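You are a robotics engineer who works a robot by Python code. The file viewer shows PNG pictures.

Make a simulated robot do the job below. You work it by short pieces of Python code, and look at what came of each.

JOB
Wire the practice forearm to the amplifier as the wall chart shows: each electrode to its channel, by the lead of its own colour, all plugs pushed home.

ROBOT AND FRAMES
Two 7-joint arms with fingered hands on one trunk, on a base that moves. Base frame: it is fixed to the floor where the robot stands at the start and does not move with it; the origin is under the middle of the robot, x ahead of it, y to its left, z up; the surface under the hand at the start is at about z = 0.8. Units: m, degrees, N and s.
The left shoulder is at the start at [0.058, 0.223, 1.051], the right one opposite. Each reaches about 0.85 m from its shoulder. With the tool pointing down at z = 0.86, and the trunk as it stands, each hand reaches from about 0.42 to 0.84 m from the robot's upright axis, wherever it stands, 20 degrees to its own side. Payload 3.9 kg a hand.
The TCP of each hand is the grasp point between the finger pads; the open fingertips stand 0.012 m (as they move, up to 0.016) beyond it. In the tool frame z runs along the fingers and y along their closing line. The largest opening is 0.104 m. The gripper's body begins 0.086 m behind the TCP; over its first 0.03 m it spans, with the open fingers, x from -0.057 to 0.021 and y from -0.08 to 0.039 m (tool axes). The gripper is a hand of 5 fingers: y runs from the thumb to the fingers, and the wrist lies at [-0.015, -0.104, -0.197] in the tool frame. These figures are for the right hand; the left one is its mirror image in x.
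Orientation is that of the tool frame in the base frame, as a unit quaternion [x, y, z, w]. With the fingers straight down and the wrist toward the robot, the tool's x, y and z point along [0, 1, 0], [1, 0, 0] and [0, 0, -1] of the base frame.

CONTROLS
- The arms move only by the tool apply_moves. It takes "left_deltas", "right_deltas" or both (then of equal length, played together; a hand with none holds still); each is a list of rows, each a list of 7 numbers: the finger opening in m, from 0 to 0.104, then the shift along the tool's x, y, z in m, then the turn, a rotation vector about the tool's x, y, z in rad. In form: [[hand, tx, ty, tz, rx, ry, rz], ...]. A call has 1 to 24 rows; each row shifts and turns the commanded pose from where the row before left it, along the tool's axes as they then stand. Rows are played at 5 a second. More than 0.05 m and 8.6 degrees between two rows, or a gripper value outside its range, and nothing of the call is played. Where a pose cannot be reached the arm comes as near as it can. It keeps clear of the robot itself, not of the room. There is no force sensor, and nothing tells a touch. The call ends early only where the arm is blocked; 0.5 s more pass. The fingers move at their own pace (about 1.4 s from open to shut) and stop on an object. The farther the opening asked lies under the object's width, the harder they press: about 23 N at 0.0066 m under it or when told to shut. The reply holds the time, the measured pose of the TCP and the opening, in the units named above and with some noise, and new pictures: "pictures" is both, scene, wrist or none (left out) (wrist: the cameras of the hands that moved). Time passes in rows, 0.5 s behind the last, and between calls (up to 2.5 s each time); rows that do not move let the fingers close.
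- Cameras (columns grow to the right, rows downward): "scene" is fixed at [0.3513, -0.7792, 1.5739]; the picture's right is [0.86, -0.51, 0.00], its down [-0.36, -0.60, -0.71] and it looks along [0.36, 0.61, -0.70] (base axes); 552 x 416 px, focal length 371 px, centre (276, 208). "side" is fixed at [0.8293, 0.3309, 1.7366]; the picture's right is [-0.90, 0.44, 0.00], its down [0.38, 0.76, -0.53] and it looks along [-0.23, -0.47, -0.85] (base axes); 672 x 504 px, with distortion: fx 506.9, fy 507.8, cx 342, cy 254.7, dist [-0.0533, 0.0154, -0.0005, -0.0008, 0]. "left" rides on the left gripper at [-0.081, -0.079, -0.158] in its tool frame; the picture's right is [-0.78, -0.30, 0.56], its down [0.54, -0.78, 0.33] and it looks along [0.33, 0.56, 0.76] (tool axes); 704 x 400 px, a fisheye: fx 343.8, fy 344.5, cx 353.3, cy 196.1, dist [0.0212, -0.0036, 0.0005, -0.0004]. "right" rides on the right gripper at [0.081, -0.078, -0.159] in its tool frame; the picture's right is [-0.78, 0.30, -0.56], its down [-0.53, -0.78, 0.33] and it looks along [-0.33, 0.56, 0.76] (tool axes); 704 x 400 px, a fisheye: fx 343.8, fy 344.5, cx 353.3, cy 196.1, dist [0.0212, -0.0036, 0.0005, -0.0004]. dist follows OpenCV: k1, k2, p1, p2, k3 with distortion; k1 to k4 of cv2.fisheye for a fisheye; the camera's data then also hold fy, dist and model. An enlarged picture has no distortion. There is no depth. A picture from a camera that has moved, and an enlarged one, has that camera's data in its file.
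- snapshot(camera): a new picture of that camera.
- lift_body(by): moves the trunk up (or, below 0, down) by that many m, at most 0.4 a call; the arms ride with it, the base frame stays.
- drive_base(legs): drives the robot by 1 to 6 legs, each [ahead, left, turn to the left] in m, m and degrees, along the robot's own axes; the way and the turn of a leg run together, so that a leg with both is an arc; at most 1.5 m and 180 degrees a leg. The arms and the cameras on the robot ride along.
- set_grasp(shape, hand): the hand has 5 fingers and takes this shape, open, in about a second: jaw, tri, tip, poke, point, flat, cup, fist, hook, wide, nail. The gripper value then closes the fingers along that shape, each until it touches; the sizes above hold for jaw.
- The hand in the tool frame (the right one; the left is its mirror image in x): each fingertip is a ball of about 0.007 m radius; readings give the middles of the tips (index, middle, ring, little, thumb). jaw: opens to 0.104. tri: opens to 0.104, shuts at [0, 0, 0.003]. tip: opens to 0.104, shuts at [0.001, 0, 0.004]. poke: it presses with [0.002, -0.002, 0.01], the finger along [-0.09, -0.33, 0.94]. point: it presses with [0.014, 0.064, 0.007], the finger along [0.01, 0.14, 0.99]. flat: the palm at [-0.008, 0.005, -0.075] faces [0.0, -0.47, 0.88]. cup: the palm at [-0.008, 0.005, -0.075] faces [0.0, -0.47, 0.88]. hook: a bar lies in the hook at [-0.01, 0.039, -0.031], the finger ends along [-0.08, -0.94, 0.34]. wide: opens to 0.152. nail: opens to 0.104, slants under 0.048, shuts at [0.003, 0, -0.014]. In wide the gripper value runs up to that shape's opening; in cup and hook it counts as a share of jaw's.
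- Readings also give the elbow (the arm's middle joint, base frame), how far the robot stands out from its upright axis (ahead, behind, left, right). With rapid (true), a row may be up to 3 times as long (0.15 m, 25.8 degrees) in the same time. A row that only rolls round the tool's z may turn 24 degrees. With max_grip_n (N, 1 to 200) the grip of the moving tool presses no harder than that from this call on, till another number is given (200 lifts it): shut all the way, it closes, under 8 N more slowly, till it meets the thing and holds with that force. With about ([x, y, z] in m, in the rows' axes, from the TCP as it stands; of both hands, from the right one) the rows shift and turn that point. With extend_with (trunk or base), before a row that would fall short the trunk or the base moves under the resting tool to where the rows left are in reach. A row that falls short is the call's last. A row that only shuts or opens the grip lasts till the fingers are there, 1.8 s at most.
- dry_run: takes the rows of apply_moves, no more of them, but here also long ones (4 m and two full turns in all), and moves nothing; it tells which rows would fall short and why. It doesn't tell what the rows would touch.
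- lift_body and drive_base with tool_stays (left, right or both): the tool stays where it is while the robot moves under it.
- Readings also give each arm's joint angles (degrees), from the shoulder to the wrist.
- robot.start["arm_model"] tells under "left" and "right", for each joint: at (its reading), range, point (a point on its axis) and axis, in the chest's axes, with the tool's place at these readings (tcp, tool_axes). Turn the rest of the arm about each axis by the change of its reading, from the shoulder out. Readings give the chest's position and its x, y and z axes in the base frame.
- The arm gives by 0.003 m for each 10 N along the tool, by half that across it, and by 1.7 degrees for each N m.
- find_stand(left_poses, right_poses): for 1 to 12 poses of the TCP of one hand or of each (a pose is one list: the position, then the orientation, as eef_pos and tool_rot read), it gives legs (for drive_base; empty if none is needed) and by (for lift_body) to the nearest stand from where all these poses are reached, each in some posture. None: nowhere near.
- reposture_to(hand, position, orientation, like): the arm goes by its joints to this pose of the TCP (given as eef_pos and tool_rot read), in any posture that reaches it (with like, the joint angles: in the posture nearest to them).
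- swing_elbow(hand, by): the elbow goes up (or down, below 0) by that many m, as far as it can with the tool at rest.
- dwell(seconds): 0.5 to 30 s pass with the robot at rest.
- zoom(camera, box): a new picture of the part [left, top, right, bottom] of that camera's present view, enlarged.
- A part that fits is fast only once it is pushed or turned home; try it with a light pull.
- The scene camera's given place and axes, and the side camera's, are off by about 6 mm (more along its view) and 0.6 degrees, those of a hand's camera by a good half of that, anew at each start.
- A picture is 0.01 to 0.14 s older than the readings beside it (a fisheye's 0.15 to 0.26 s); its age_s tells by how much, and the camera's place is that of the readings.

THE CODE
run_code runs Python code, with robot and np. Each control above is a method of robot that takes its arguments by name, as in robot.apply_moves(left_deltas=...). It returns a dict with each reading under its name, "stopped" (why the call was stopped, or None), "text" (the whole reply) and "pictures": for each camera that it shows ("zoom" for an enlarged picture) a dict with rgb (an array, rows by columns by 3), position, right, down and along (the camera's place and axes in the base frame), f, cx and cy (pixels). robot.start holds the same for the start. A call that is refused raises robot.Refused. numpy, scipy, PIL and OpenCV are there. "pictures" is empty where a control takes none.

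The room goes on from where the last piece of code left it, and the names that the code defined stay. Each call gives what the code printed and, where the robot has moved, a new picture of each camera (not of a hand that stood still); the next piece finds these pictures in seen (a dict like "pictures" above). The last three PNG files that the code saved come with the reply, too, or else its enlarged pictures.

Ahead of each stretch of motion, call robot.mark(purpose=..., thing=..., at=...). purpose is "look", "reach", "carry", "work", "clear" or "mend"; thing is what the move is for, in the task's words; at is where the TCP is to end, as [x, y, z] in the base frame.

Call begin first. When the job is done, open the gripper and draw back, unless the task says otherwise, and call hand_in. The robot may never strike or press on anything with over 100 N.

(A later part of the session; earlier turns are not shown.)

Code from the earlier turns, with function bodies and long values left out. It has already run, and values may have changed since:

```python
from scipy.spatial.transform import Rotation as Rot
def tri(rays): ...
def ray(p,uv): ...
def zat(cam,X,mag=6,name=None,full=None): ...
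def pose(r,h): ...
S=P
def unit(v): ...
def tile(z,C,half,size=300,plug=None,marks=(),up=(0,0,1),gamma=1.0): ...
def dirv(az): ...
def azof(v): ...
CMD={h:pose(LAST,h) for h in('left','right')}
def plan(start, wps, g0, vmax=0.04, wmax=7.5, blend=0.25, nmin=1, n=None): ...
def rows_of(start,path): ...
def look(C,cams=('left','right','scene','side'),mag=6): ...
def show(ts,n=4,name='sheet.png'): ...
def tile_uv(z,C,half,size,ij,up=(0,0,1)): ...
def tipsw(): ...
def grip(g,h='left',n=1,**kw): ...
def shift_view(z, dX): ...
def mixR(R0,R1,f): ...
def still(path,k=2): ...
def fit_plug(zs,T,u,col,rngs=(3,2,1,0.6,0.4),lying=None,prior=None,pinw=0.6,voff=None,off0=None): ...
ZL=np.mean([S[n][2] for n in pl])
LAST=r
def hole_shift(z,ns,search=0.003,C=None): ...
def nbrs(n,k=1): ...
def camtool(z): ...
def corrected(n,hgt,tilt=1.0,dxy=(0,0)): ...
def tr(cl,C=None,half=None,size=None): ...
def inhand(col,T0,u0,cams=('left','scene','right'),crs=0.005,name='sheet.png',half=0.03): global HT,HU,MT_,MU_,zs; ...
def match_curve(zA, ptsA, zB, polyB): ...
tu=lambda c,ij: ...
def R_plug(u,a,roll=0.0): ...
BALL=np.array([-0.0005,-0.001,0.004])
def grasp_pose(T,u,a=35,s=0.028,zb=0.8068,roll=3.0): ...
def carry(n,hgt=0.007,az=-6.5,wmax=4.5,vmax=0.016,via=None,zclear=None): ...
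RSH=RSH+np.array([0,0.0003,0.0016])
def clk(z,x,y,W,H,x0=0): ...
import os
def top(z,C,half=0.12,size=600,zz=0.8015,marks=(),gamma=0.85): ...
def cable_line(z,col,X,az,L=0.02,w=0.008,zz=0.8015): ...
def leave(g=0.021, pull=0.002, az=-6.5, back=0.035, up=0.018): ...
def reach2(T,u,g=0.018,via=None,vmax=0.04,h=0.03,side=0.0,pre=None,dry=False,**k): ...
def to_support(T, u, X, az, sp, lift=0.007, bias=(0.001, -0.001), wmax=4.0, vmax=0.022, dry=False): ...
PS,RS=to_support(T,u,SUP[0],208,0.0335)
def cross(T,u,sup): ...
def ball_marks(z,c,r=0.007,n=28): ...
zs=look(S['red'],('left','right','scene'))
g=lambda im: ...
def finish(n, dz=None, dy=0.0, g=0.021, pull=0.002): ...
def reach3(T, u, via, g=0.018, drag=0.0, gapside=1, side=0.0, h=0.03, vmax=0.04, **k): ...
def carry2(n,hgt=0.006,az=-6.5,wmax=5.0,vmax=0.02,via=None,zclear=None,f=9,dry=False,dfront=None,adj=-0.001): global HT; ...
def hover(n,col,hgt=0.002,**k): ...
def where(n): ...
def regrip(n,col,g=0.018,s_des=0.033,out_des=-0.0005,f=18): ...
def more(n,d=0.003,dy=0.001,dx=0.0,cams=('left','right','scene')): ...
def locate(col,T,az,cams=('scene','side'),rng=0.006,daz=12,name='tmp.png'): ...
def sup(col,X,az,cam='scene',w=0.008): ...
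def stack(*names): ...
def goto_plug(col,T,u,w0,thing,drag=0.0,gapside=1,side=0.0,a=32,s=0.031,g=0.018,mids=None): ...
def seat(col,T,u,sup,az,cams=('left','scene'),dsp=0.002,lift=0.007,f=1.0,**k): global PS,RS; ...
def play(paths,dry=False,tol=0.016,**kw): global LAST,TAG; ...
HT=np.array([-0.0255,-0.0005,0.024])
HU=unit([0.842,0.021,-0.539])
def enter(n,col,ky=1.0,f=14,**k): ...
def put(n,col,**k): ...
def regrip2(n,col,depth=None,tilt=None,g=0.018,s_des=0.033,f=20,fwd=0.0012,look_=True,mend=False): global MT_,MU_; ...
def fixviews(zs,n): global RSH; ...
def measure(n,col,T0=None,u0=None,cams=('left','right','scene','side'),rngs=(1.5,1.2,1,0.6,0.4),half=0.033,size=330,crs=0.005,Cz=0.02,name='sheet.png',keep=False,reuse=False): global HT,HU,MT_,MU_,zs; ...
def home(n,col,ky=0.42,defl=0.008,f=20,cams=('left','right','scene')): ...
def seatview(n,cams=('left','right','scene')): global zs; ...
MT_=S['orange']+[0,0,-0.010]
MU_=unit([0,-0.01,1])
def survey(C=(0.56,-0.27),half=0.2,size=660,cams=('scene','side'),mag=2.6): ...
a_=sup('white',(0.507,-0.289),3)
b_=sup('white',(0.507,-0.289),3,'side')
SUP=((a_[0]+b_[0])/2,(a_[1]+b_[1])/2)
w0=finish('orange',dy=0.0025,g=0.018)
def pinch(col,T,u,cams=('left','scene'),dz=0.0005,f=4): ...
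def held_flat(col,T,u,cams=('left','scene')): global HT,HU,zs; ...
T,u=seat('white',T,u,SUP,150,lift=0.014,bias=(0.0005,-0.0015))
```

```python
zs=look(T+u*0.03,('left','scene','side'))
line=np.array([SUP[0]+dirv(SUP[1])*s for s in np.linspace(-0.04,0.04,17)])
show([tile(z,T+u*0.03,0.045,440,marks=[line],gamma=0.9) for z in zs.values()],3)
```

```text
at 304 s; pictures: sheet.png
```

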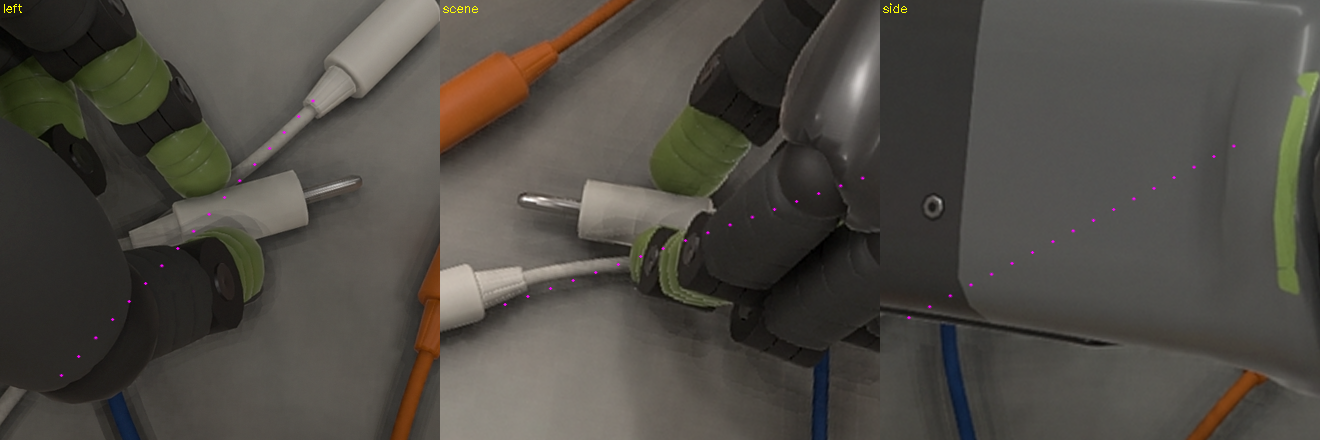

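```python
def calib_left(col,T0,u0):
    zz=[zat('left',T0+u0*0.022,3.2),zat('scene',T0+u0*0.022,6)]
    return zz
def height_check(col,T,u,refs):
    C=T+u*0.03; zl=zat('left',C,2.4); zc=zat('scene',C,6); offs=[]
    for c2,T2,u2 in refs:
        z2=zat('scene',T2+u2*0.025,6); T2,u2,q=fit_plug([z2],T2,u2,c2,rngs=(2,1,0.6,0.4),lying=ZL,voff=[0.05])
        T3,u3,q3=fit_plug([zl,z2],T2,u2,c2,rngs=(2,1.5,1,0.6,0.4),lying=ZL,voff=[3.0,0.05]); offs.append(zl['off'].copy()); print(c2,T3.round(4),q3,(zl['off']*1000).round(1))
    shift_view(zl,-np.mean(offs,0))
    T,u,q=fit_plug([zl,zc],T,u,col,rngs=(1.5,1,0.6,0.4),voff=[0.1,0.1])
    print(q,'height at s=14,32,40:',[round((T[2]+u[2]*s-0.8)*1000,1) for s in (0.014,0.032,0.04)]); return T,u
_=height_check('white',T,u,[('white',np.array([0.4222,-0.298,ZL]),-dirv(187)),('orange',np.array([0.448,-0.2535,ZL]),-dirv(200))])
```

```text
white [ 0.4232 -0.2917  0.8056] [[24, 8, 9, 5], [24, 11, 7, 2]] [-2.  -0.5  1.5]
orange [ 0.4466 -0.255   0.8054] [[24, 11, 10, 5], [24, 4, 6, 1]] [-0.5 -0.1  0.3]
[[12, 3, 8, 3], [12, 0, 10, 0]] height at s=14,32,40: [np.float64(5.4), np.float64(5.4), np.float64(5.4)]
at 304 s; pictures: 1171_zoom.png, 1173_zoom.png, 1175_zoom.png
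```

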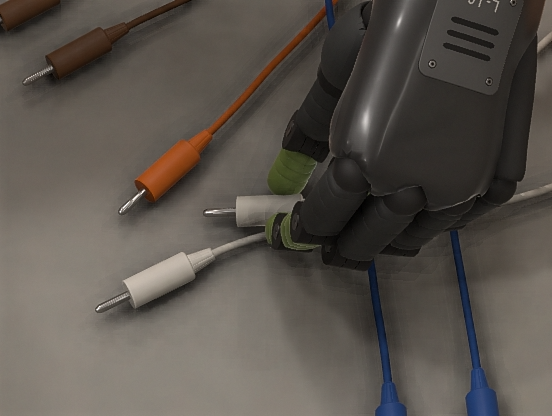

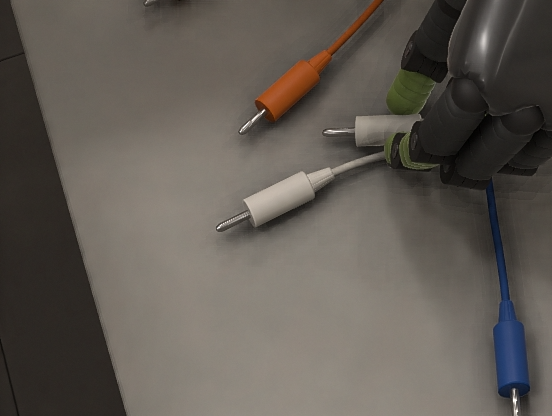

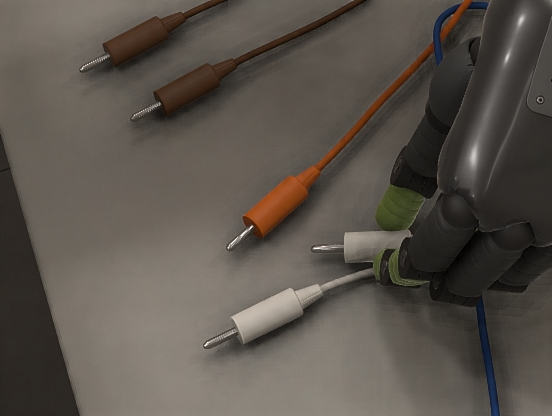

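```python
def seat(col,T,u,sup,az,cams=('left','scene'),dsp=0.0,lift=0.007,f=8,mend=False,g=0.0155,**k):
    global PS,RS
    sp=min(0.0325,(tipsw().mean(0)-T)@u+dsp)
    robot.mark(purpose='mend' if mend else 'carry',thing='%s plug onto a cable, to seat the pinch'%col,at=list(map(float,sup[0]+[0,0,0.01])))
    p0,R0=CMD['left']; pm,_=pose(LAST,'left'); D=Rot.from_rotvec([0,0,np.radians((az-azof(-u)+180)%360-180)]).as_matrix(); b=k.get('bias',(0.001,-0.0015))
    PS=np.asarray(sup[0])+D@(pm-(T+u*sp))-[b[0],b[1],0]; PS[2]=k.get('z',p0[2]); RS=D@R0; up=np.array([0,0,lift+0.002]); lo=np.array([0,0,0.008]); zz=np.array([0,0,1.])
    path=[(p0+lo*0.6,R0,0.0)]+plan((p0+lo*0.6,R0),[(p0+(PS-p0)*0.12+up,mixR(R0,RS,0.12)),(p0+(PS-p0)*0.9+up,mixR(R0,RS,0.9)),(PS+lo,RS)],0.0,vmax=k.get('vmax',0.022),wmax=k.get('wmax',4.5))
    path+=[(PS+zz*0.005,RS,0.0),(PS+zz*0.0045,RS,0.0),(PS+zz*0.0045,RS,g),(PS+zz*0.002,RS,g),(PS,RS,g),(PS-zz*0.0005,RS,g)]
    t=robot.dry_run(left_deltas=rows_of(CMD['left'],[path[len(path)//3],path[-1]]))['text']
    if not t.startswith('every row'): print(t); raise RuntimeError('reach')
    play({'left':path},max_grip_n=4)
    robot.mark(purpose='work',thing='%s plug: seat the pinch round its middle'%col,at=list(map(float,PS)))
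    play({'left':[(PS-zz*0.0005,RS,0.0)]},max_grip_n=f)
    print(LAST['left_fingertips'][0],LAST['left_fingertips'][4],'z',tipsw()[:,2].round(4))
    p,R=pose(LAST,'left'); u=unit(R@HU+[0,0,0.08]); C=p+R@(HT+HU*0.031)+[0,0,0.0025]
    T,u=inhand(col,C-u*0.031,u,cams=cams,crs=0.003); cross(T,u,sup); return T,u
a_=sup('orange',(0.533,-0.218),22)
T,u=_
SUP=a_
T,u=seat('white',T,u,SUP,160,mend=True,z=CMD['left'][0][2]+0.0012,lift=0.009)
```

```text
cable orange scene [ 0.5324 -0.2164  0.8015] az 26 score 0.70
left t 307.9 p [ 0.5363 -0.2208  0.8115] err mm [ 1.1 -2.   3.1] deg [-0.01  0.07  0.01] gap 0.0157 q [  80   15 -105   52  -44   81  116] elbow [0.48 0.03 1.09]
left t 308.9 p [ 0.5368 -0.2222  0.8135] err mm [ 1.6 -3.4  5.1] deg [-0.25  0.11 -0.04] gap 0.0025 q [  80   15 -105   52  -43   81  116] elbow [0.48 0.02 1.09]
[-0.0007, 0.0106, 0.0049] [-0.0009, -0.0124, 0.0042] z [0.8092 0.811 ]
[[7, 2, 3, 0], [6, 8, 0, 2]] voff [0.2, 0.0]
in hand [-25.4 -10.   18.7] [ 0.834  0.243 -0.496] lean 30.8 pinch at 29.7 off [ 0.2 -1.8 -0.6] tips apart 23.0
crossing at s=26.8, height there 9.5, pitch -1.4
at 309 s; pictures: scene, left, side, sheet.png
```

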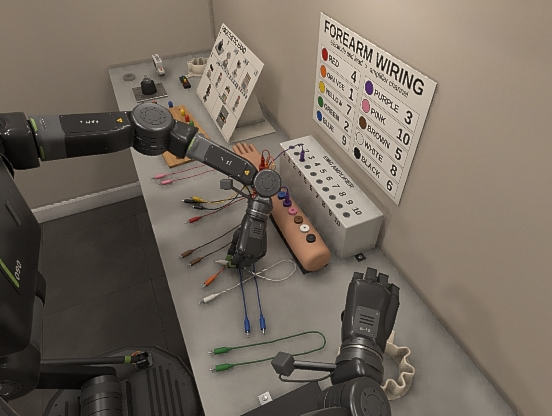

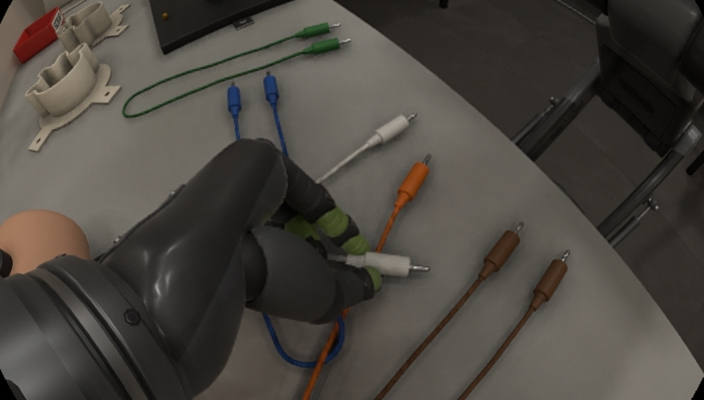

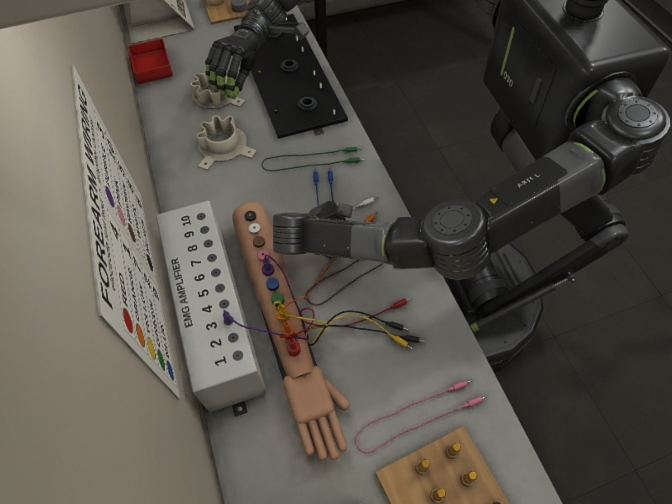

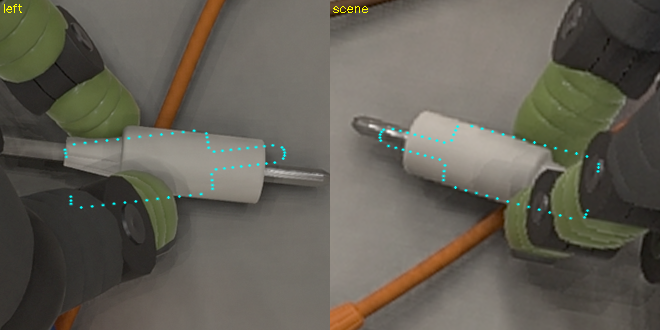

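```python
Cc=zs['left']['tile'][0]
def clicks(cl,half=0.03,size=330):
    out=[]
    for k in range(2):
        X,e=tri([ray(zs[c],tile_uv(zs[c],zs[c]['tile'][0],zs[c]['tile'][3],size,v[k])) for c,v in cl.items()]); out.append(X)
    print('len %.1f'%(np.linalg.norm(out[1]-out[0])*1000)); return out[0],unit(out[1]-out[0])
T,u=clicks({'left':((328,177),(122,158)),'scene':((25,124),(212,186))})
T,u=inhand('white',T,u,cams=('left','scene'),crs=0); cross(T,u,SUP); print(T,azof(-u))
```

```text
len 38.5
[[19, 7, 8, 3], [12, 5, 7, 5]] voff [1.6, 0.0]
in hand [-29.1 -16.6  26.3] [ 0.685  0.401 -0.608] lean 41.6 pinch at 38.9 off [-1.7 -0.1 -1.9] tips apart 23.0
crossing at s=34.1, height there 10.5, pitch 8.1
[ 0.505  -0.1942  0.8057] 134.64888387513005
at 309 s; pictures: sheet.png
```

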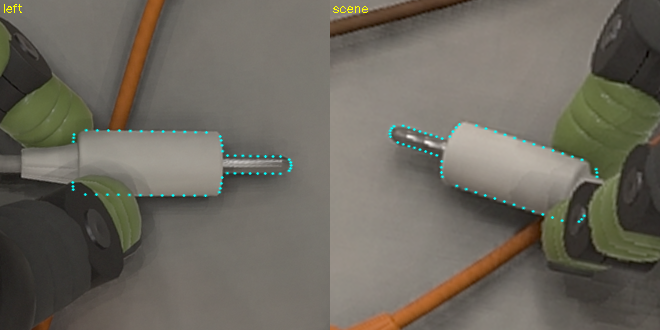

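```python
p0,R0=CMD['left']; D=Rot.from_rotvec([0,0,np.radians(-9)]).as_matrix(); R1=D@R0
c=T+u*0.0305; p1=c-R1@BALL-[0.001,-0.0018,0]; p1[2]=p0[2]; up=np.array([0,0,0.004])
robot.mark(purpose='mend',thing='white plug: pinch its middle',at=list(map(float,p1)))
play({'left':[(p0+up*0.5,R0,0.02),(p0+up,R0,0.02),((p0+p1)/2+up*1.2,mixR(R0,R1,0.5),0.02),(p1+up,R1,0.02),(p1+up*0.3,R1,0.02),(p1,R1,0.02)]})
print(tipsw().round(4))
T,u=inhand('white',T,u,cams=('left','scene'),crs=0.003); cross(T,u,SUP); print(T,azof(-u))
```

```text
left t 311.0 p [ 0.5292 -0.219   0.8123] err mm [ 2.4 -2.8  3.9] deg [-0.27  0.09  0.06] gap 0.0191 q [  81   12 -106   49  -45   86  111] elbow [0.48 0.01 1.09]
[[ 0.5191 -0.2309  0.8084]
 [ 0.5363 -0.2016  0.8105]]
[[5, 4, 0, 0], [2, 5, 4, 0]] voff [0.1, 0.0]
in hand [-23.8 -14.7  19.7] [ 0.709  0.322 -0.628] lean 41.5 pinch at 30.5 off [-1.5 -3.4 -3.4] tips apart 34.0
crossing at s=36.6, height there 13.4, pitch 8.6
[ 0.5083 -0.1892  0.8079] 130.54648926063933
at 311 s; pictures: scene, left, side, sheet.png
```

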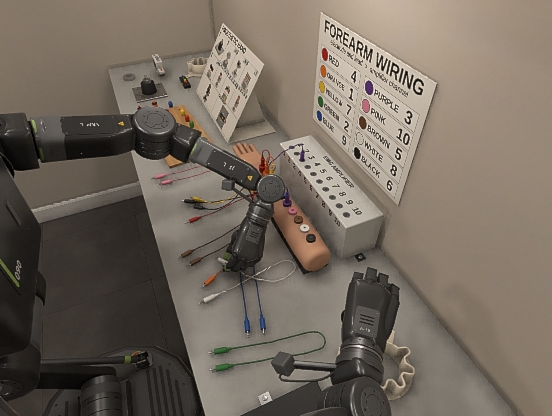

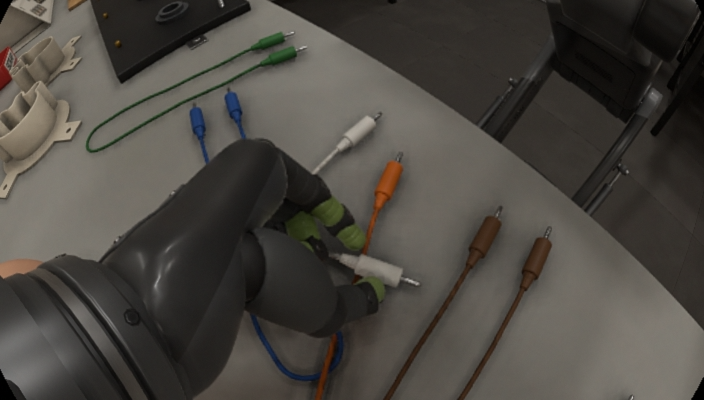

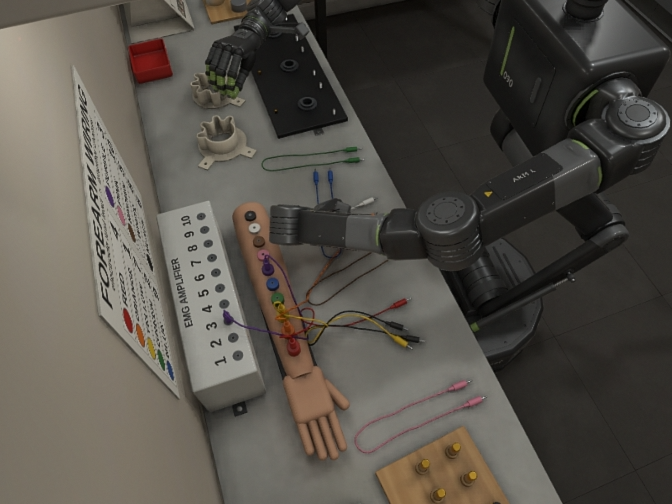

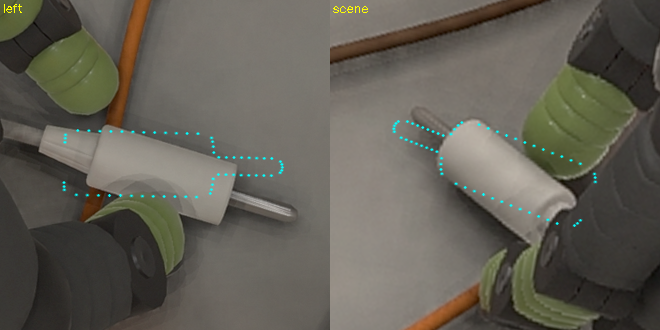

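```python
T,u=clicks({'left':((298,215),(95,155)),'scene':((83,110),(222,215))})
T,u=inhand('white',T,u,cams=('left','scene'),crs=0); cross(T,u,SUP); print(T,azof(-u))
```

```text
len 39.4
[[17, 8, 14, 2], [22, 5, 9, 5]] voff [1.5, 0.0]
in hand [-21.1 -23.4  24.1] [ 0.586  0.589 -0.557] lean 43.6 pinch at 36.0 off [ 0.7 -0.6  0.1] tips apart 34.0
crossing at s=39.1, height there 8.4, pitch 8.0
[ 0.5138 -0.1824  0.8029] 112.9377393062904
at 311 s; pictures: sheet.png
```

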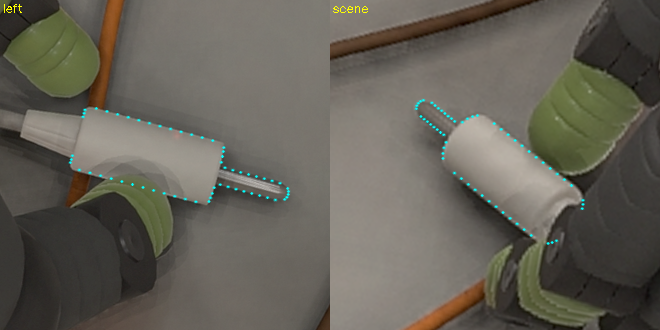

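```python
p0,R0=CMD['left']; D=Rot.from_rotvec([0,0,np.radians(-30)]).as_matrix(); R1=D@R0
c=T+u*0.0305; p1=c-R1@BALL-[0.002,-0.0022,0]; p1[2]=p0[2]; up=np.array([0,0,0.005])
robot.mark(purpose='mend',thing='white plug: pinch its middle',at=list(map(float,p1)))
path=[(p0+up,R0,0.02)]+plan((p0+up,R0),[(p1+up,R1,0.02)],0.02,wmax=7,vmax=0.01)+[(p1+up*0.4,R1,0.02),(p1,R1,0.02)]
print(robot.dry_run(left_deltas=rows_of(CMD['left'],path))['text'][:300])
play({'left':path}); print(tipsw().round(4))
T,u=inhand('white',T,u,cams=('left','scene'),crs=0); cross(T,u,SUP); print(T,azof(-u))
```

```text
every row is in reach
left fingertips at the last pose, as now bent (base frame): [[0.51, -0.217, 0.805], [0.543, -0.239, 0.844], [0.555, -0.253, 0.844], [0.562, -0.263, 0.843], [0.54, -0.201, 0.807]]
left t 313.3 p [ 0.5245 -0.2133  0.8117] err mm [ 0.7 -2.5  3.3] deg [-0.01  0.63 -0.09] gap 0.0208 q [  80   -1 -110   37  -53  103   88] elbow [ 0.47 -0.06  1.08]
[[ 0.5098 -0.2185  0.8079]
 [ 0.5394 -0.2019  0.8098]]
[[9, 0, 0, 4], [0, 8, 0, 3]] voff [0.5, 0.0]
in hand [-23.8  -3.9  22.9] [ 0.895  0.047 -0.443] lean 26.3 pinch at 29.2 off [ 3.1 -1.   6.1] tips apart 34.0
crossing at s=39.8, height there 0.7, pitch -5.5
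[ 0.5105 -0.1831  0.8045] 117.5385011560938
at 313 s; pictures: scene, left, side, sheet.png
```

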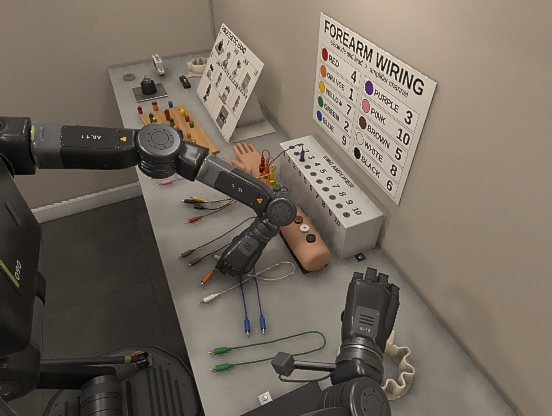

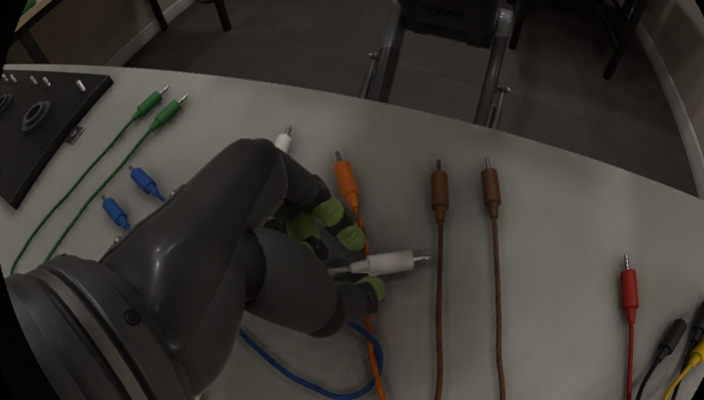

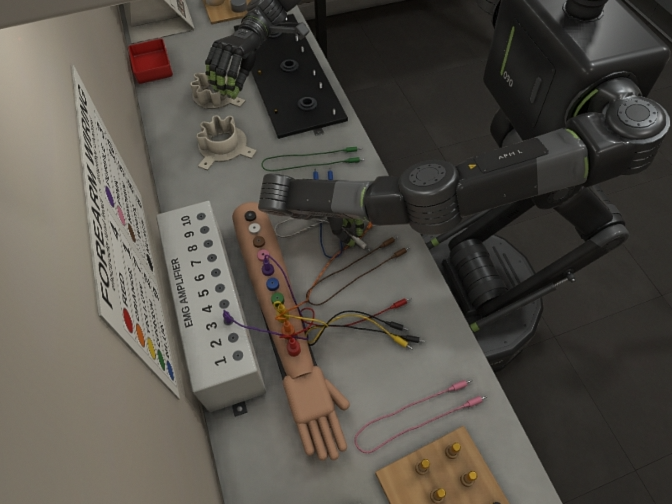

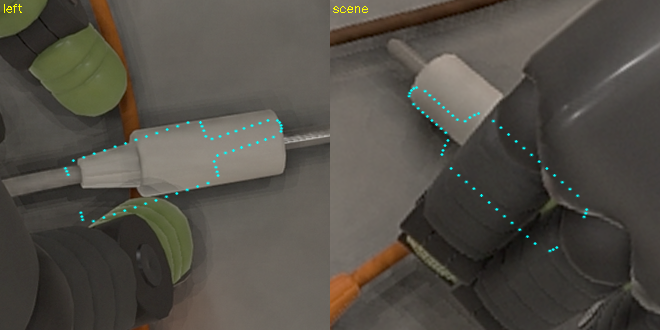

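```python
u=unit(-dirv(113)+[0,0,0.06]); T=np.array([0.5138,-0.1824,0.8045])+dirv(113)*0.012
T,u=inhand('white',T,u,cams=('left','scene','side'),crs=0.004); print(T,azof(-u),'pitch %.1f'%np.degrees(u[2]),tipsw().round(4))
```

```text
[[24, 5, 8, 5], [8, 8, 6, 5], [23, 8, 0, 4]] voff [1.0, 0.0, 0.0]
in hand [-33.  -9.  29.] [ 0.765  0.124 -0.632] lean 39.5 pinch at 41.5 off [-0.5 -2.3 -1.1] tips apart 34.0
[ 0.5099 -0.1707  0.8041] 112.49793440064255 pitch 7.4 [[ 0.5098 -0.2185  0.8079]
 [ 0.5394 -0.2019  0.8098]]
at 313 s; pictures: sheet.png
```

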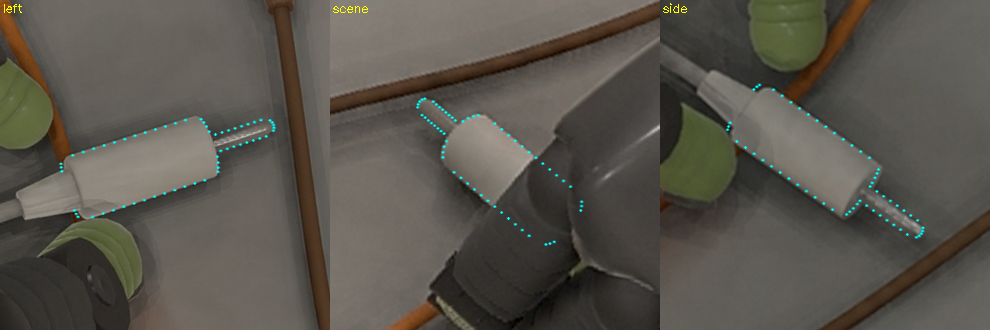

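```python
p0,R0=CMD['left']; c=T+u*0.030; d=c-tipsw().mean(0); d[2]=0; p1=p0+d; up=np.array([0,0,0.013]); print(d)
robot.mark(purpose='mend',thing='white plug: pinch its middle',at=list(map(float,p1)))
play({'left':[(p0+up*0.6,R0,0.02),(p0+up,R0,0.02),(p0+d*0.5+up,R0,0.02),(p1+up*0.9,R0,0.02),(p1+up*0.45,R0,0.02),(p1+up*0.1,R0,0.02),(p1,R0,0.02)]}); print(tipsw().round(4))
T,u=inhand('white',T,u,cams=('left','scene','side'),crs=0.003); print(T,azof(-u),'pitch %.1f'%np.degrees(u[2]))
```

```text
[-0.0033  0.012   0.    ]
left t 315.2 p [ 0.5221 -0.2017  0.8129] err mm [ 1.5 -2.9  4.5] deg [ 0.12  0.13 -0.07] gap 0.0203 q [  81    2 -109   43  -53  101   90] elbow [ 0.47 -0.05  1.09]
[[ 0.5072 -0.2062  0.8089]
 [ 0.537  -0.1903  0.8112]]
[[12, 8, 13, 5], [0, 9, 8, 5], [24, 7, 1, 0]] voff [1.1, 0.0, 0.0]
in hand [-23.   -4.   24.4] [ 0.766  0.114 -0.633] lean 39.6 pinch at 30.0 off [1.  1.  1.3] tips apart 33.8
[ 0.5089 -0.1708  0.804 ] 113.02387884254391 pitch 7.5
at 315 s; pictures: scene, left, side, sheet.png
```

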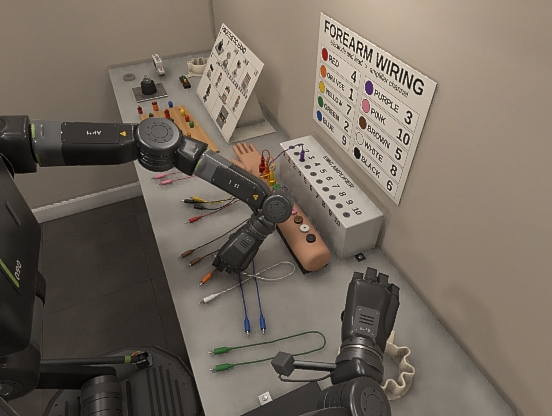

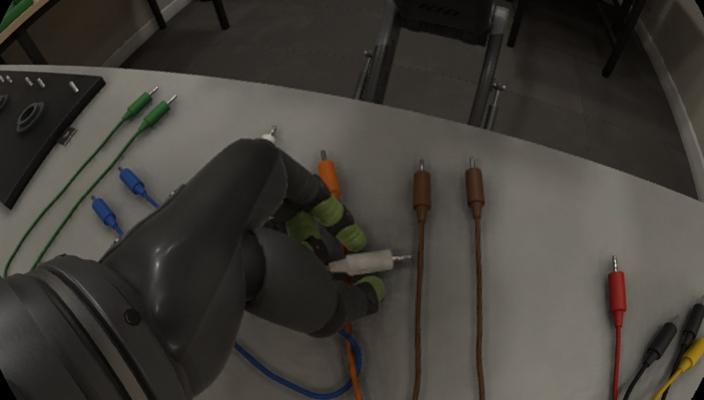

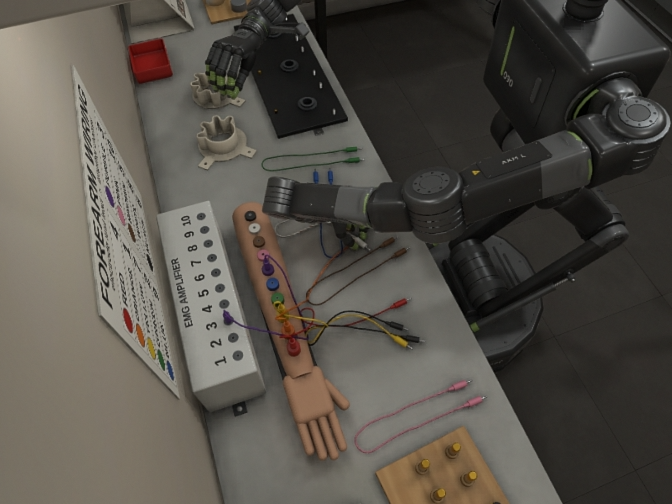

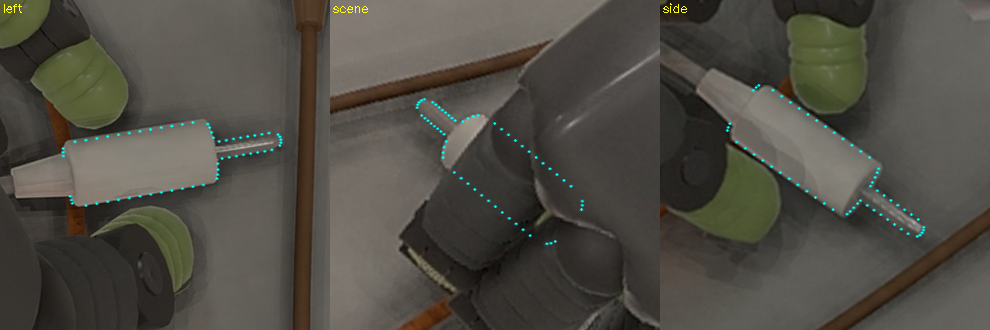

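```python
grip(0.011,max_grip_n=4); grip(0.0,max_grip_n=4)
print(LAST['left_fingertips'][0],LAST['left_fingertips'][4],tipsw().round(4))
T,u=inhand('white',T,u,cams=('left','scene','side'),crs=0.002); print(T,azof(-u),'pitch %.1f'%np.degrees(u[2]))
```

```text
left t 316.4 p [ 0.522  -0.2011  0.8121] err mm [ 1.4 -2.3  3.7] deg [ 0.19  0.09 -0.19] gap 0.015 q [  81    2 -110   43  -53  101   90] elbow [ 0.47 -0.05  1.09]
left t 316.7 p [ 0.522  -0.2011  0.8121] err mm [ 1.4 -2.3  3.7] deg [ 0.19  0.09 -0.19] gap 0.015 q [  81    2 -110   43  -53  101   90] elbow [ 0.47 -0.05  1.09]
[-0.0006, 0.0124, 0.0027] [-0.0003, -0.0122, 0.0021] [[ 0.5104 -0.2055  0.8095]
 [ 0.532  -0.1938  0.8111]]
[[9, 8, 13, 3], [0, 8, 8, 3], [8, 8, 3, 0]] voff [1.4, 0.0, 0.0]
in hand [-24.2  -3.5  22.8] [ 0.791  0.097 -0.604] lean 37.4 pinch at 31.4 off [ 1.1 -0.6  1.3] tips apart 24.6
[ 0.5076 -0.1707  0.8043] 114.11193259886586 pitch 5.4
at 317 s; pictures: scene, left, side, sheet.png
```

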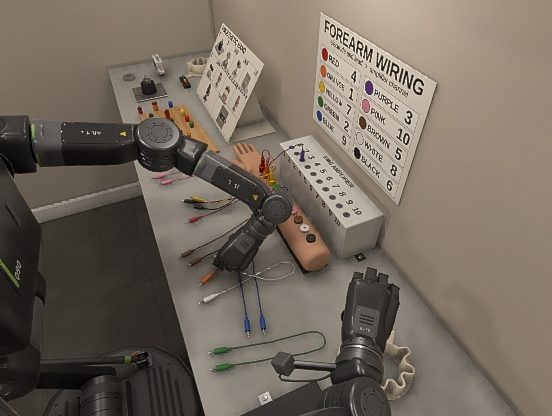

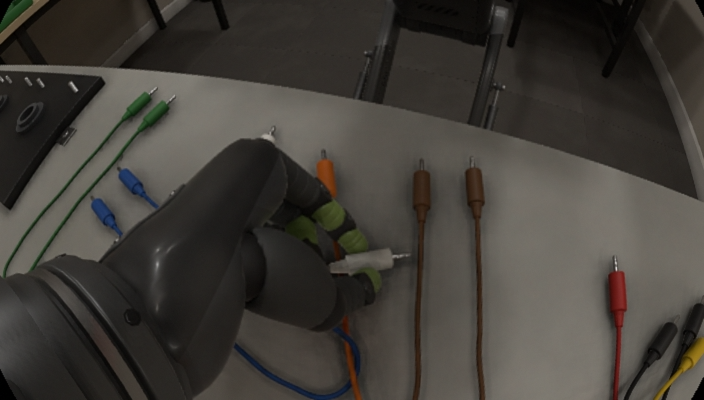

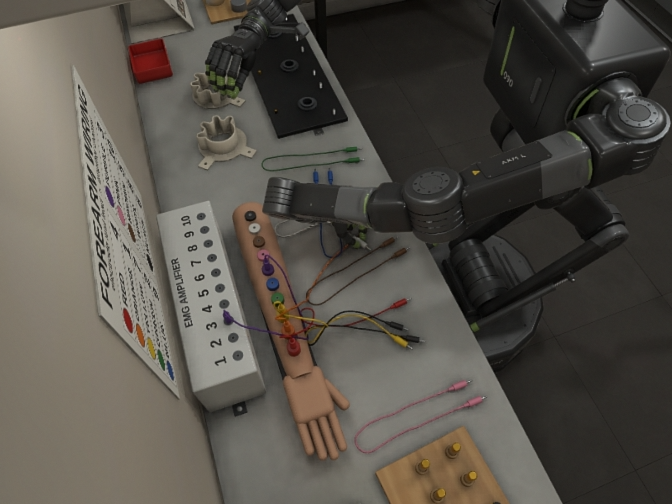

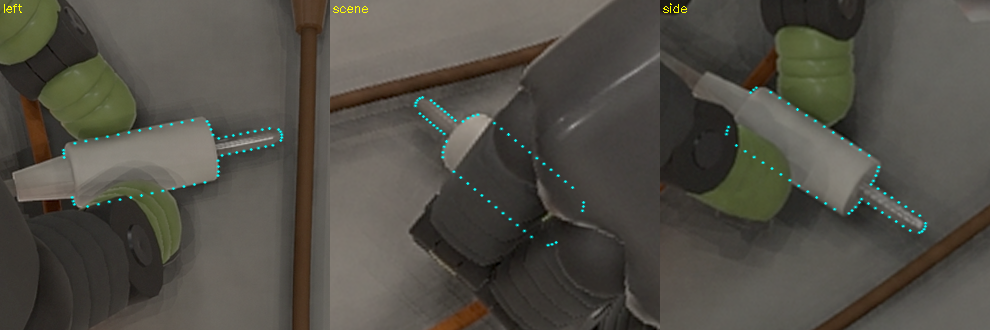

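```python
carry2('white',adj=0.0005)
T,u=measure('white','white',crs=0.004,half=0.033)
```

```text
left t 323.5 p [ 0.7219 -0.2796  0.9302] err mm [ 1.5 -2.1  0.8] deg [ 0.22 -0.08 -0.09] gap 0.0115 q [  71   32  -78   90 -136   29  150] elbow [0.45 0.12 1.05]
30 [-0.0016, 0.0115, 0.0033] [-0.0002, -0.0118, 0.0019]
L [-1.  -1.5 -0.6] 0.69 0.45  | R [-2.1  1.  -1.2] 0.14 0.13 NO | 
inliers [[3, 10, 3, 0], [0, 0, 2, 1], [5, 6, 1, 3], [12, 7, 2, 2]] voff [0.17, 0.18, 0.04, 0.02]
in hand lean 38.7 skew 3.8 pinch at 28.7 out 1.6 | TIP-HOLE mm [ 3.11 -2.71  8.08] tilt deg [-1.2  1.7] tool-CMD [ 1.8 -0.7 -0.2]
at 324 s; pictures: scene, left, side, sheet.png
```

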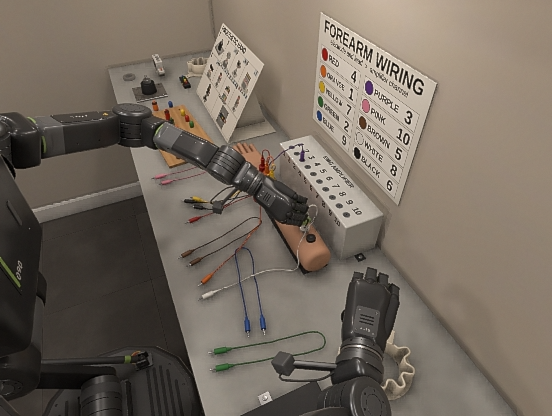

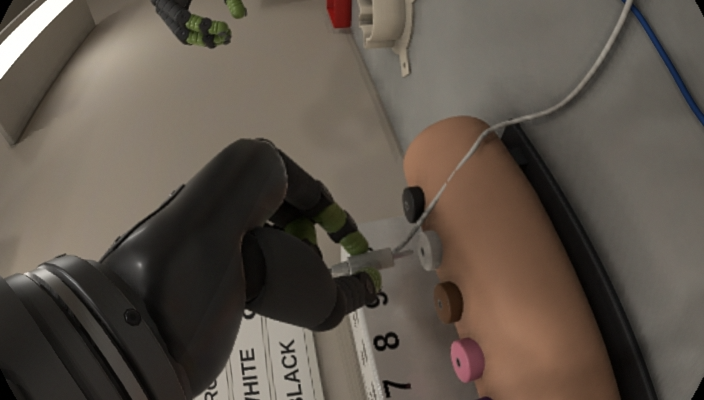

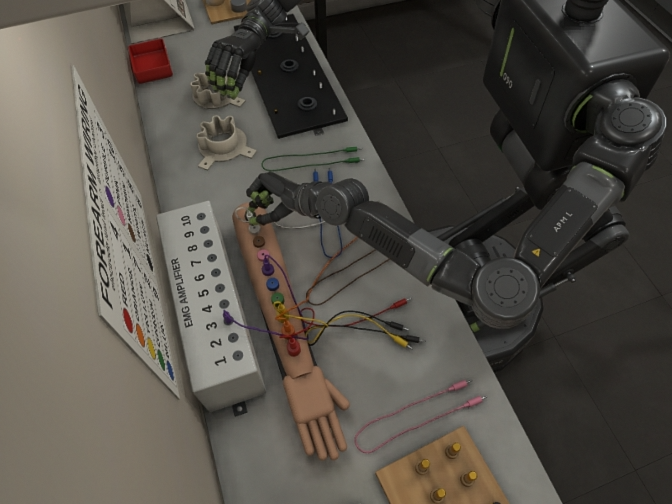

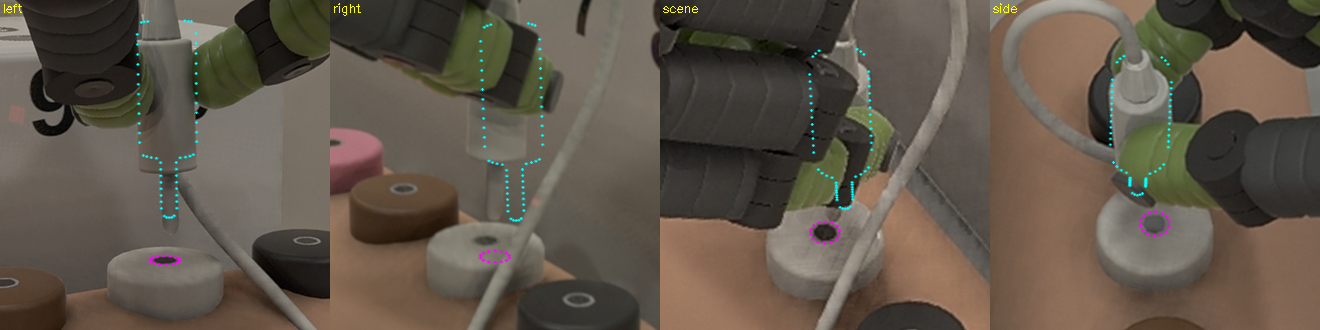

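```python
print('RSH',RSH*1000)
z=zs['right']; off,s1,s2=hole_shift(z,nbrs('white',2),0.005); print(off*1000,s1,s2)
shift_view(z,-off); RSH=RSH+off; z['w']=1; z.pop('loose',None); print('RSH',RSH*1000)
Ct=S['white']+[0,0,0.02]
X,e=tr({'left':(171,233),'scene':(173,221)},Ct,0.033,330); print((X-S['white'])*1000,e)
T,u=measure('white','white',T0=X,u0=unit([0.0,0.03,1]),crs=0,reuse=True,size=480,rngs=(1.2,1,0.6,0.4))
```

```text
RSH [ 2.0489 -2.5788 -4.436 ]
[-0.6867  2.1798  2.9795] 0.6101974657182714 0.4253759372315276
RSH [ 1.3622 -0.399  -1.4565]
[ 0.6083 -2.106   5.072 ] [np.float64(0.00022983067350822056), np.float64(0.00022983067350829345)]
inliers [[0, 15, 4, 3], [1, 9, 0, 5], [3, 9, 3, 0], [15, 4, 6, 5]] voff [0.18, 0.03, 0.06, 0.05]
in hand lean 34.6 skew 3.6 pinch at 32.0 out 1.7 | TIP-HOLE mm [ 0.9  -2.03  4.36] tilt deg [3.  1.5] tool-CMD [ 1.6 -0.8 -0.4]
at 324 s; pictures: sheet.png
```

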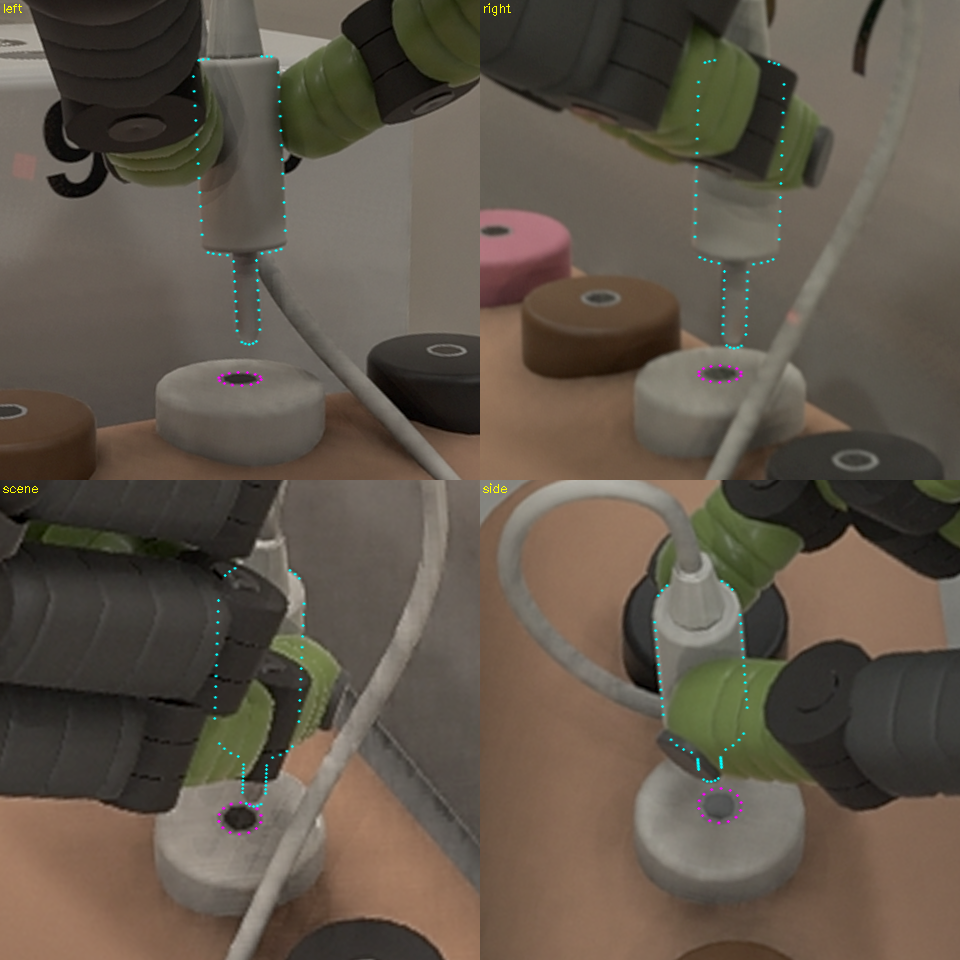

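```python
def hover(n,col,hgt=0.002,rngs=(1.5,1,0.6,0.4),**k):
    p1,R1=corrected(n,hgt)
    play({'left':still(plan(CMD['left'],[(p1,R1)],0.0,n=3),1)})
    return measure(n,col,T0=S[n]+[0,0,hgt+0.0005],u0=unit([0,0,1]),crs=0,half=0.03,rngs=rngs,**k)
T,u=hover('white','white',hgt=0.0018)
```

```text
left t 324.9 p [ 0.7201 -0.279   0.9261] err mm [ 2.4 -2.7 -0.5] deg [ 0.39 -0.02 -0.07] gap 0.0119 q [  67   32  -74   92 -141   32  148] elbow [0.44 0.12 1.04]
L [ 0.  -0.2  0.2] 0.61 0.44  | R [-0.1  0.1  0.1] 0.59 0.42  | 
inliers [[0, 16, 5, 5], [0, 6, 3, 1], [4, 5, 3, 0], [13, 3, 6, 1]] voff [0.14, 0.3, 0.06, 0.02]
in hand lean 35.8 skew 3.1 pinch at 31.9 out 2.6 | TIP-HOLE mm [ 0.35 -0.61  1.6 ] tilt deg [-1.2  0.4] tool-CMD [ 0.5 -1.1 -0.7]
at 325 s; pictures: scene, left, side, sheet.png
```

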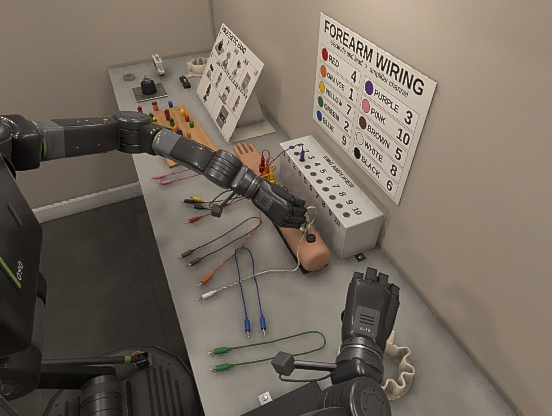

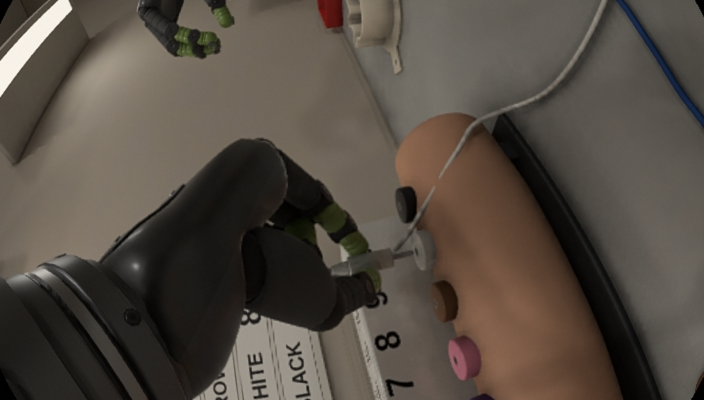

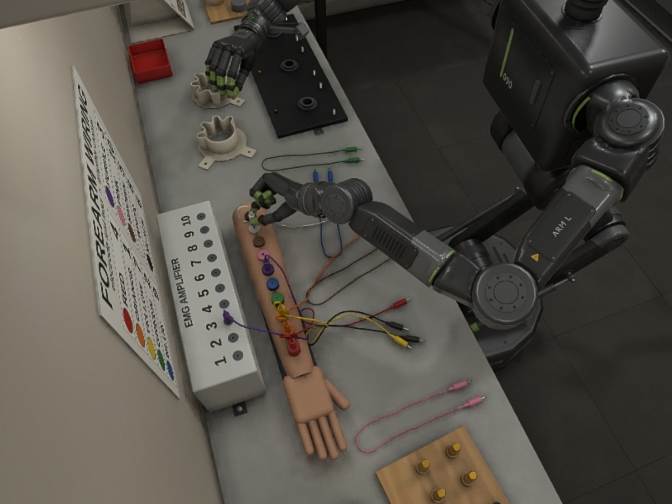

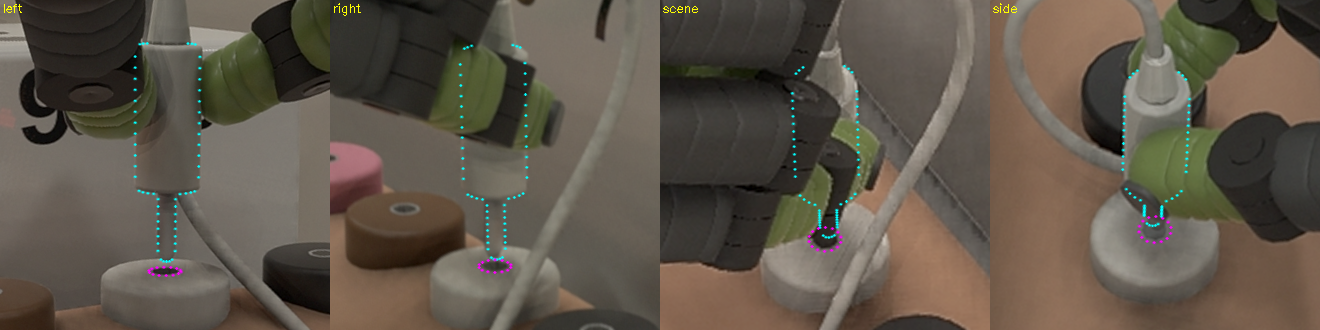

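```python
def enter(n,col,ky=1.0,f=14,d1=0.009,**k):
    global NB,CB
    NB=pose(LAST,'left')[0]-CMD['left'][0]; NB[2]=0.0004
    p1,R1=corrected(n,0.0,tilt=0.6); h0=max(0.0,(MT_-S[n])[2])
    robot.mark(purpose='work',thing='%s plug into %s'%(col,where(n)),at=list(map(float,p1-[0,0,0.014])))
    rows=[(0,-0.003)]*int(h0>0.0045)+[(0,-0.0006),(0,0.0015),(0.0003,0.004),(0.0008,0.0065),(0.0012,d1),(0.0012,d1)]
    play({'left':[(p1+[0,y*ky,-d],R1,0.0) for y,d in rows]},max_grip_n=f)
    ft=np.array(LAST['left_fingertips'])[[0,4]]; print(ft[0],ft[1],'apart %.1f'%(np.linalg.norm(ft[0]-ft[1])*1000))
    T,u=measure(n,col,T0=S[n]+[0,0,-0.0065],u0=unit([0.01,0,1]),crs=0,half=0.03,rngs=(2.5,2,1,0.6,0.4),name='in.png',**k)
    d=T-S[n]; return bool(np.hypot(*d[:2])<0.0013 and -0.0095<d[2]<-0.004 and np.hypot(*u[:2])<0.09 and (pose(LAST,'left')[0]-CMD['left'][0])[2]<0.0048)
def regrip2(n,col,depth=None,tilt=None,g=0.018,s_des=0.033,f=20,fwd=0.0012,look_=False,mend=False):
    global MT_,MU_
    p0,R0=CMD['left']; pm,_=pose(LAST,'left'); u=MU_ if tilt is None else unit([tilt[0],tilt[1],1]); depth=-(MT_-S[n])[2] if depth is None else depth
    piv=S[n]-[0,0,depth/2]; T=piv-u*depth/2; fw=unit(np.r_[R0[:2,2],0]); lf=np.cross([0,0,1.],fw)
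    pg=T+u*s_des+fw*fwd+lf*0.0010-[0,0,0.0008]-R0@np.array([0,0,0.004]); pu=pm-NB
    print('shift',((pg-pu)*1000).round(1),'unload',((pu-p0)*1000).round(1))
    robot.mark(purpose='mend' if mend else 'work',thing='%s plug in %s: take it centred, to push it home'%(col,where(n)),at=list(map(float,pg)))
    pre=[(pu,R0,0.0)] if np.linalg.norm(pu-p0)>0.0035 else []
    play({'left':pre+[(pu,R0,g),((pu+pg)/2,R0,g),(pg,R0,g),(pg,R0,0.0)]},max_grip_n=f)
    ft=np.array(LAST['left_fingertips'])[[0,4]]; ap=np.linalg.norm(ft[0]-ft[1]); print(ft[0],ft[1],'apart %.1f'%(ap*1000))
    MT_,MU_=T,u
    if look_: measure(n,col,T0=T,u0=u,crs=0,half=0.03,rngs=(2,1.5,1,0.6,0.4),name='re.png')
    return ap
def put(n,col,**k):
    global MU_
    if not enter(n,col): print('NOT pushed home'); return
    ap=regrip2(n,col)
    if not 0.0185<ap<0.024: print('regrip doubtful'); seatview(n); stack('in.png','sheet.png'); return
    MU_=unit(MU_*[0.6,0.6,1]); home(n,col,**k); stack('in.png','sheet.png')
put('white','white')
```

```text
left t 326.8 p [ 0.7194 -0.277   0.9182] err mm [ 1.7 -2.3  2.1] deg [-0.17 -0.15 -0.13] gap 0.0103 q [  66   32  -74   92 -140   31  147] elbow [0.44 0.12 1.03]
[-0.0008  0.0096  0.0028] [ 0.0013 -0.0104  0.0028] apart 20.1
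L [-0.2 -0.3 -0.5] 0.43 0.34  | R [ 0. -0. -0.] 0.55 0.40  | 
inliers [[0, 10, 4, 0], [3, 8, 4, 0], [3, 6, 6, 2], [14, 6, 6, 0]] voff [0.16, 0.28, 0.05, 0.07]
in hand lean 35.7 skew 3.5 pinch at 30.4 out 1.4 | TIP-HOLE mm [ 0.28  0.22 -5.74] tilt deg [-0.6  0.3] tool-CMD [ 1.8 -1.9  1.1]
shift [ 5.1 -1.8  1.1] unload [-0.8  0.3  1.7]
left t 329.1 p [ 0.724  -0.2773  0.9181] err mm [ 1.9 -1.2 -0.8] deg [-0.06 -0.06 -0.09] gap 0.009 q [  67   31  -74   90 -139   30  146] elbow [0.44 0.12 1.03]
[-0.0026  0.0093  0.0032] [-0.0004 -0.0098  0.002 ] apart 19.3
left t 330.7 p [ 0.7236 -0.2765  0.9089] err mm [ 1.4 -3.7  7.1] deg [-0.51 -0.71 -0.28] gap 0.009 q [  65   31  -73   90 -141   29  146] elbow [0.44 0.12 1.02]
D 17.1 [-0.0007, 0.0116, 0.0042] [0.0012, -0.0088, 0.0019]
at 331 s; pictures: scene, left, side, sheet.png
```

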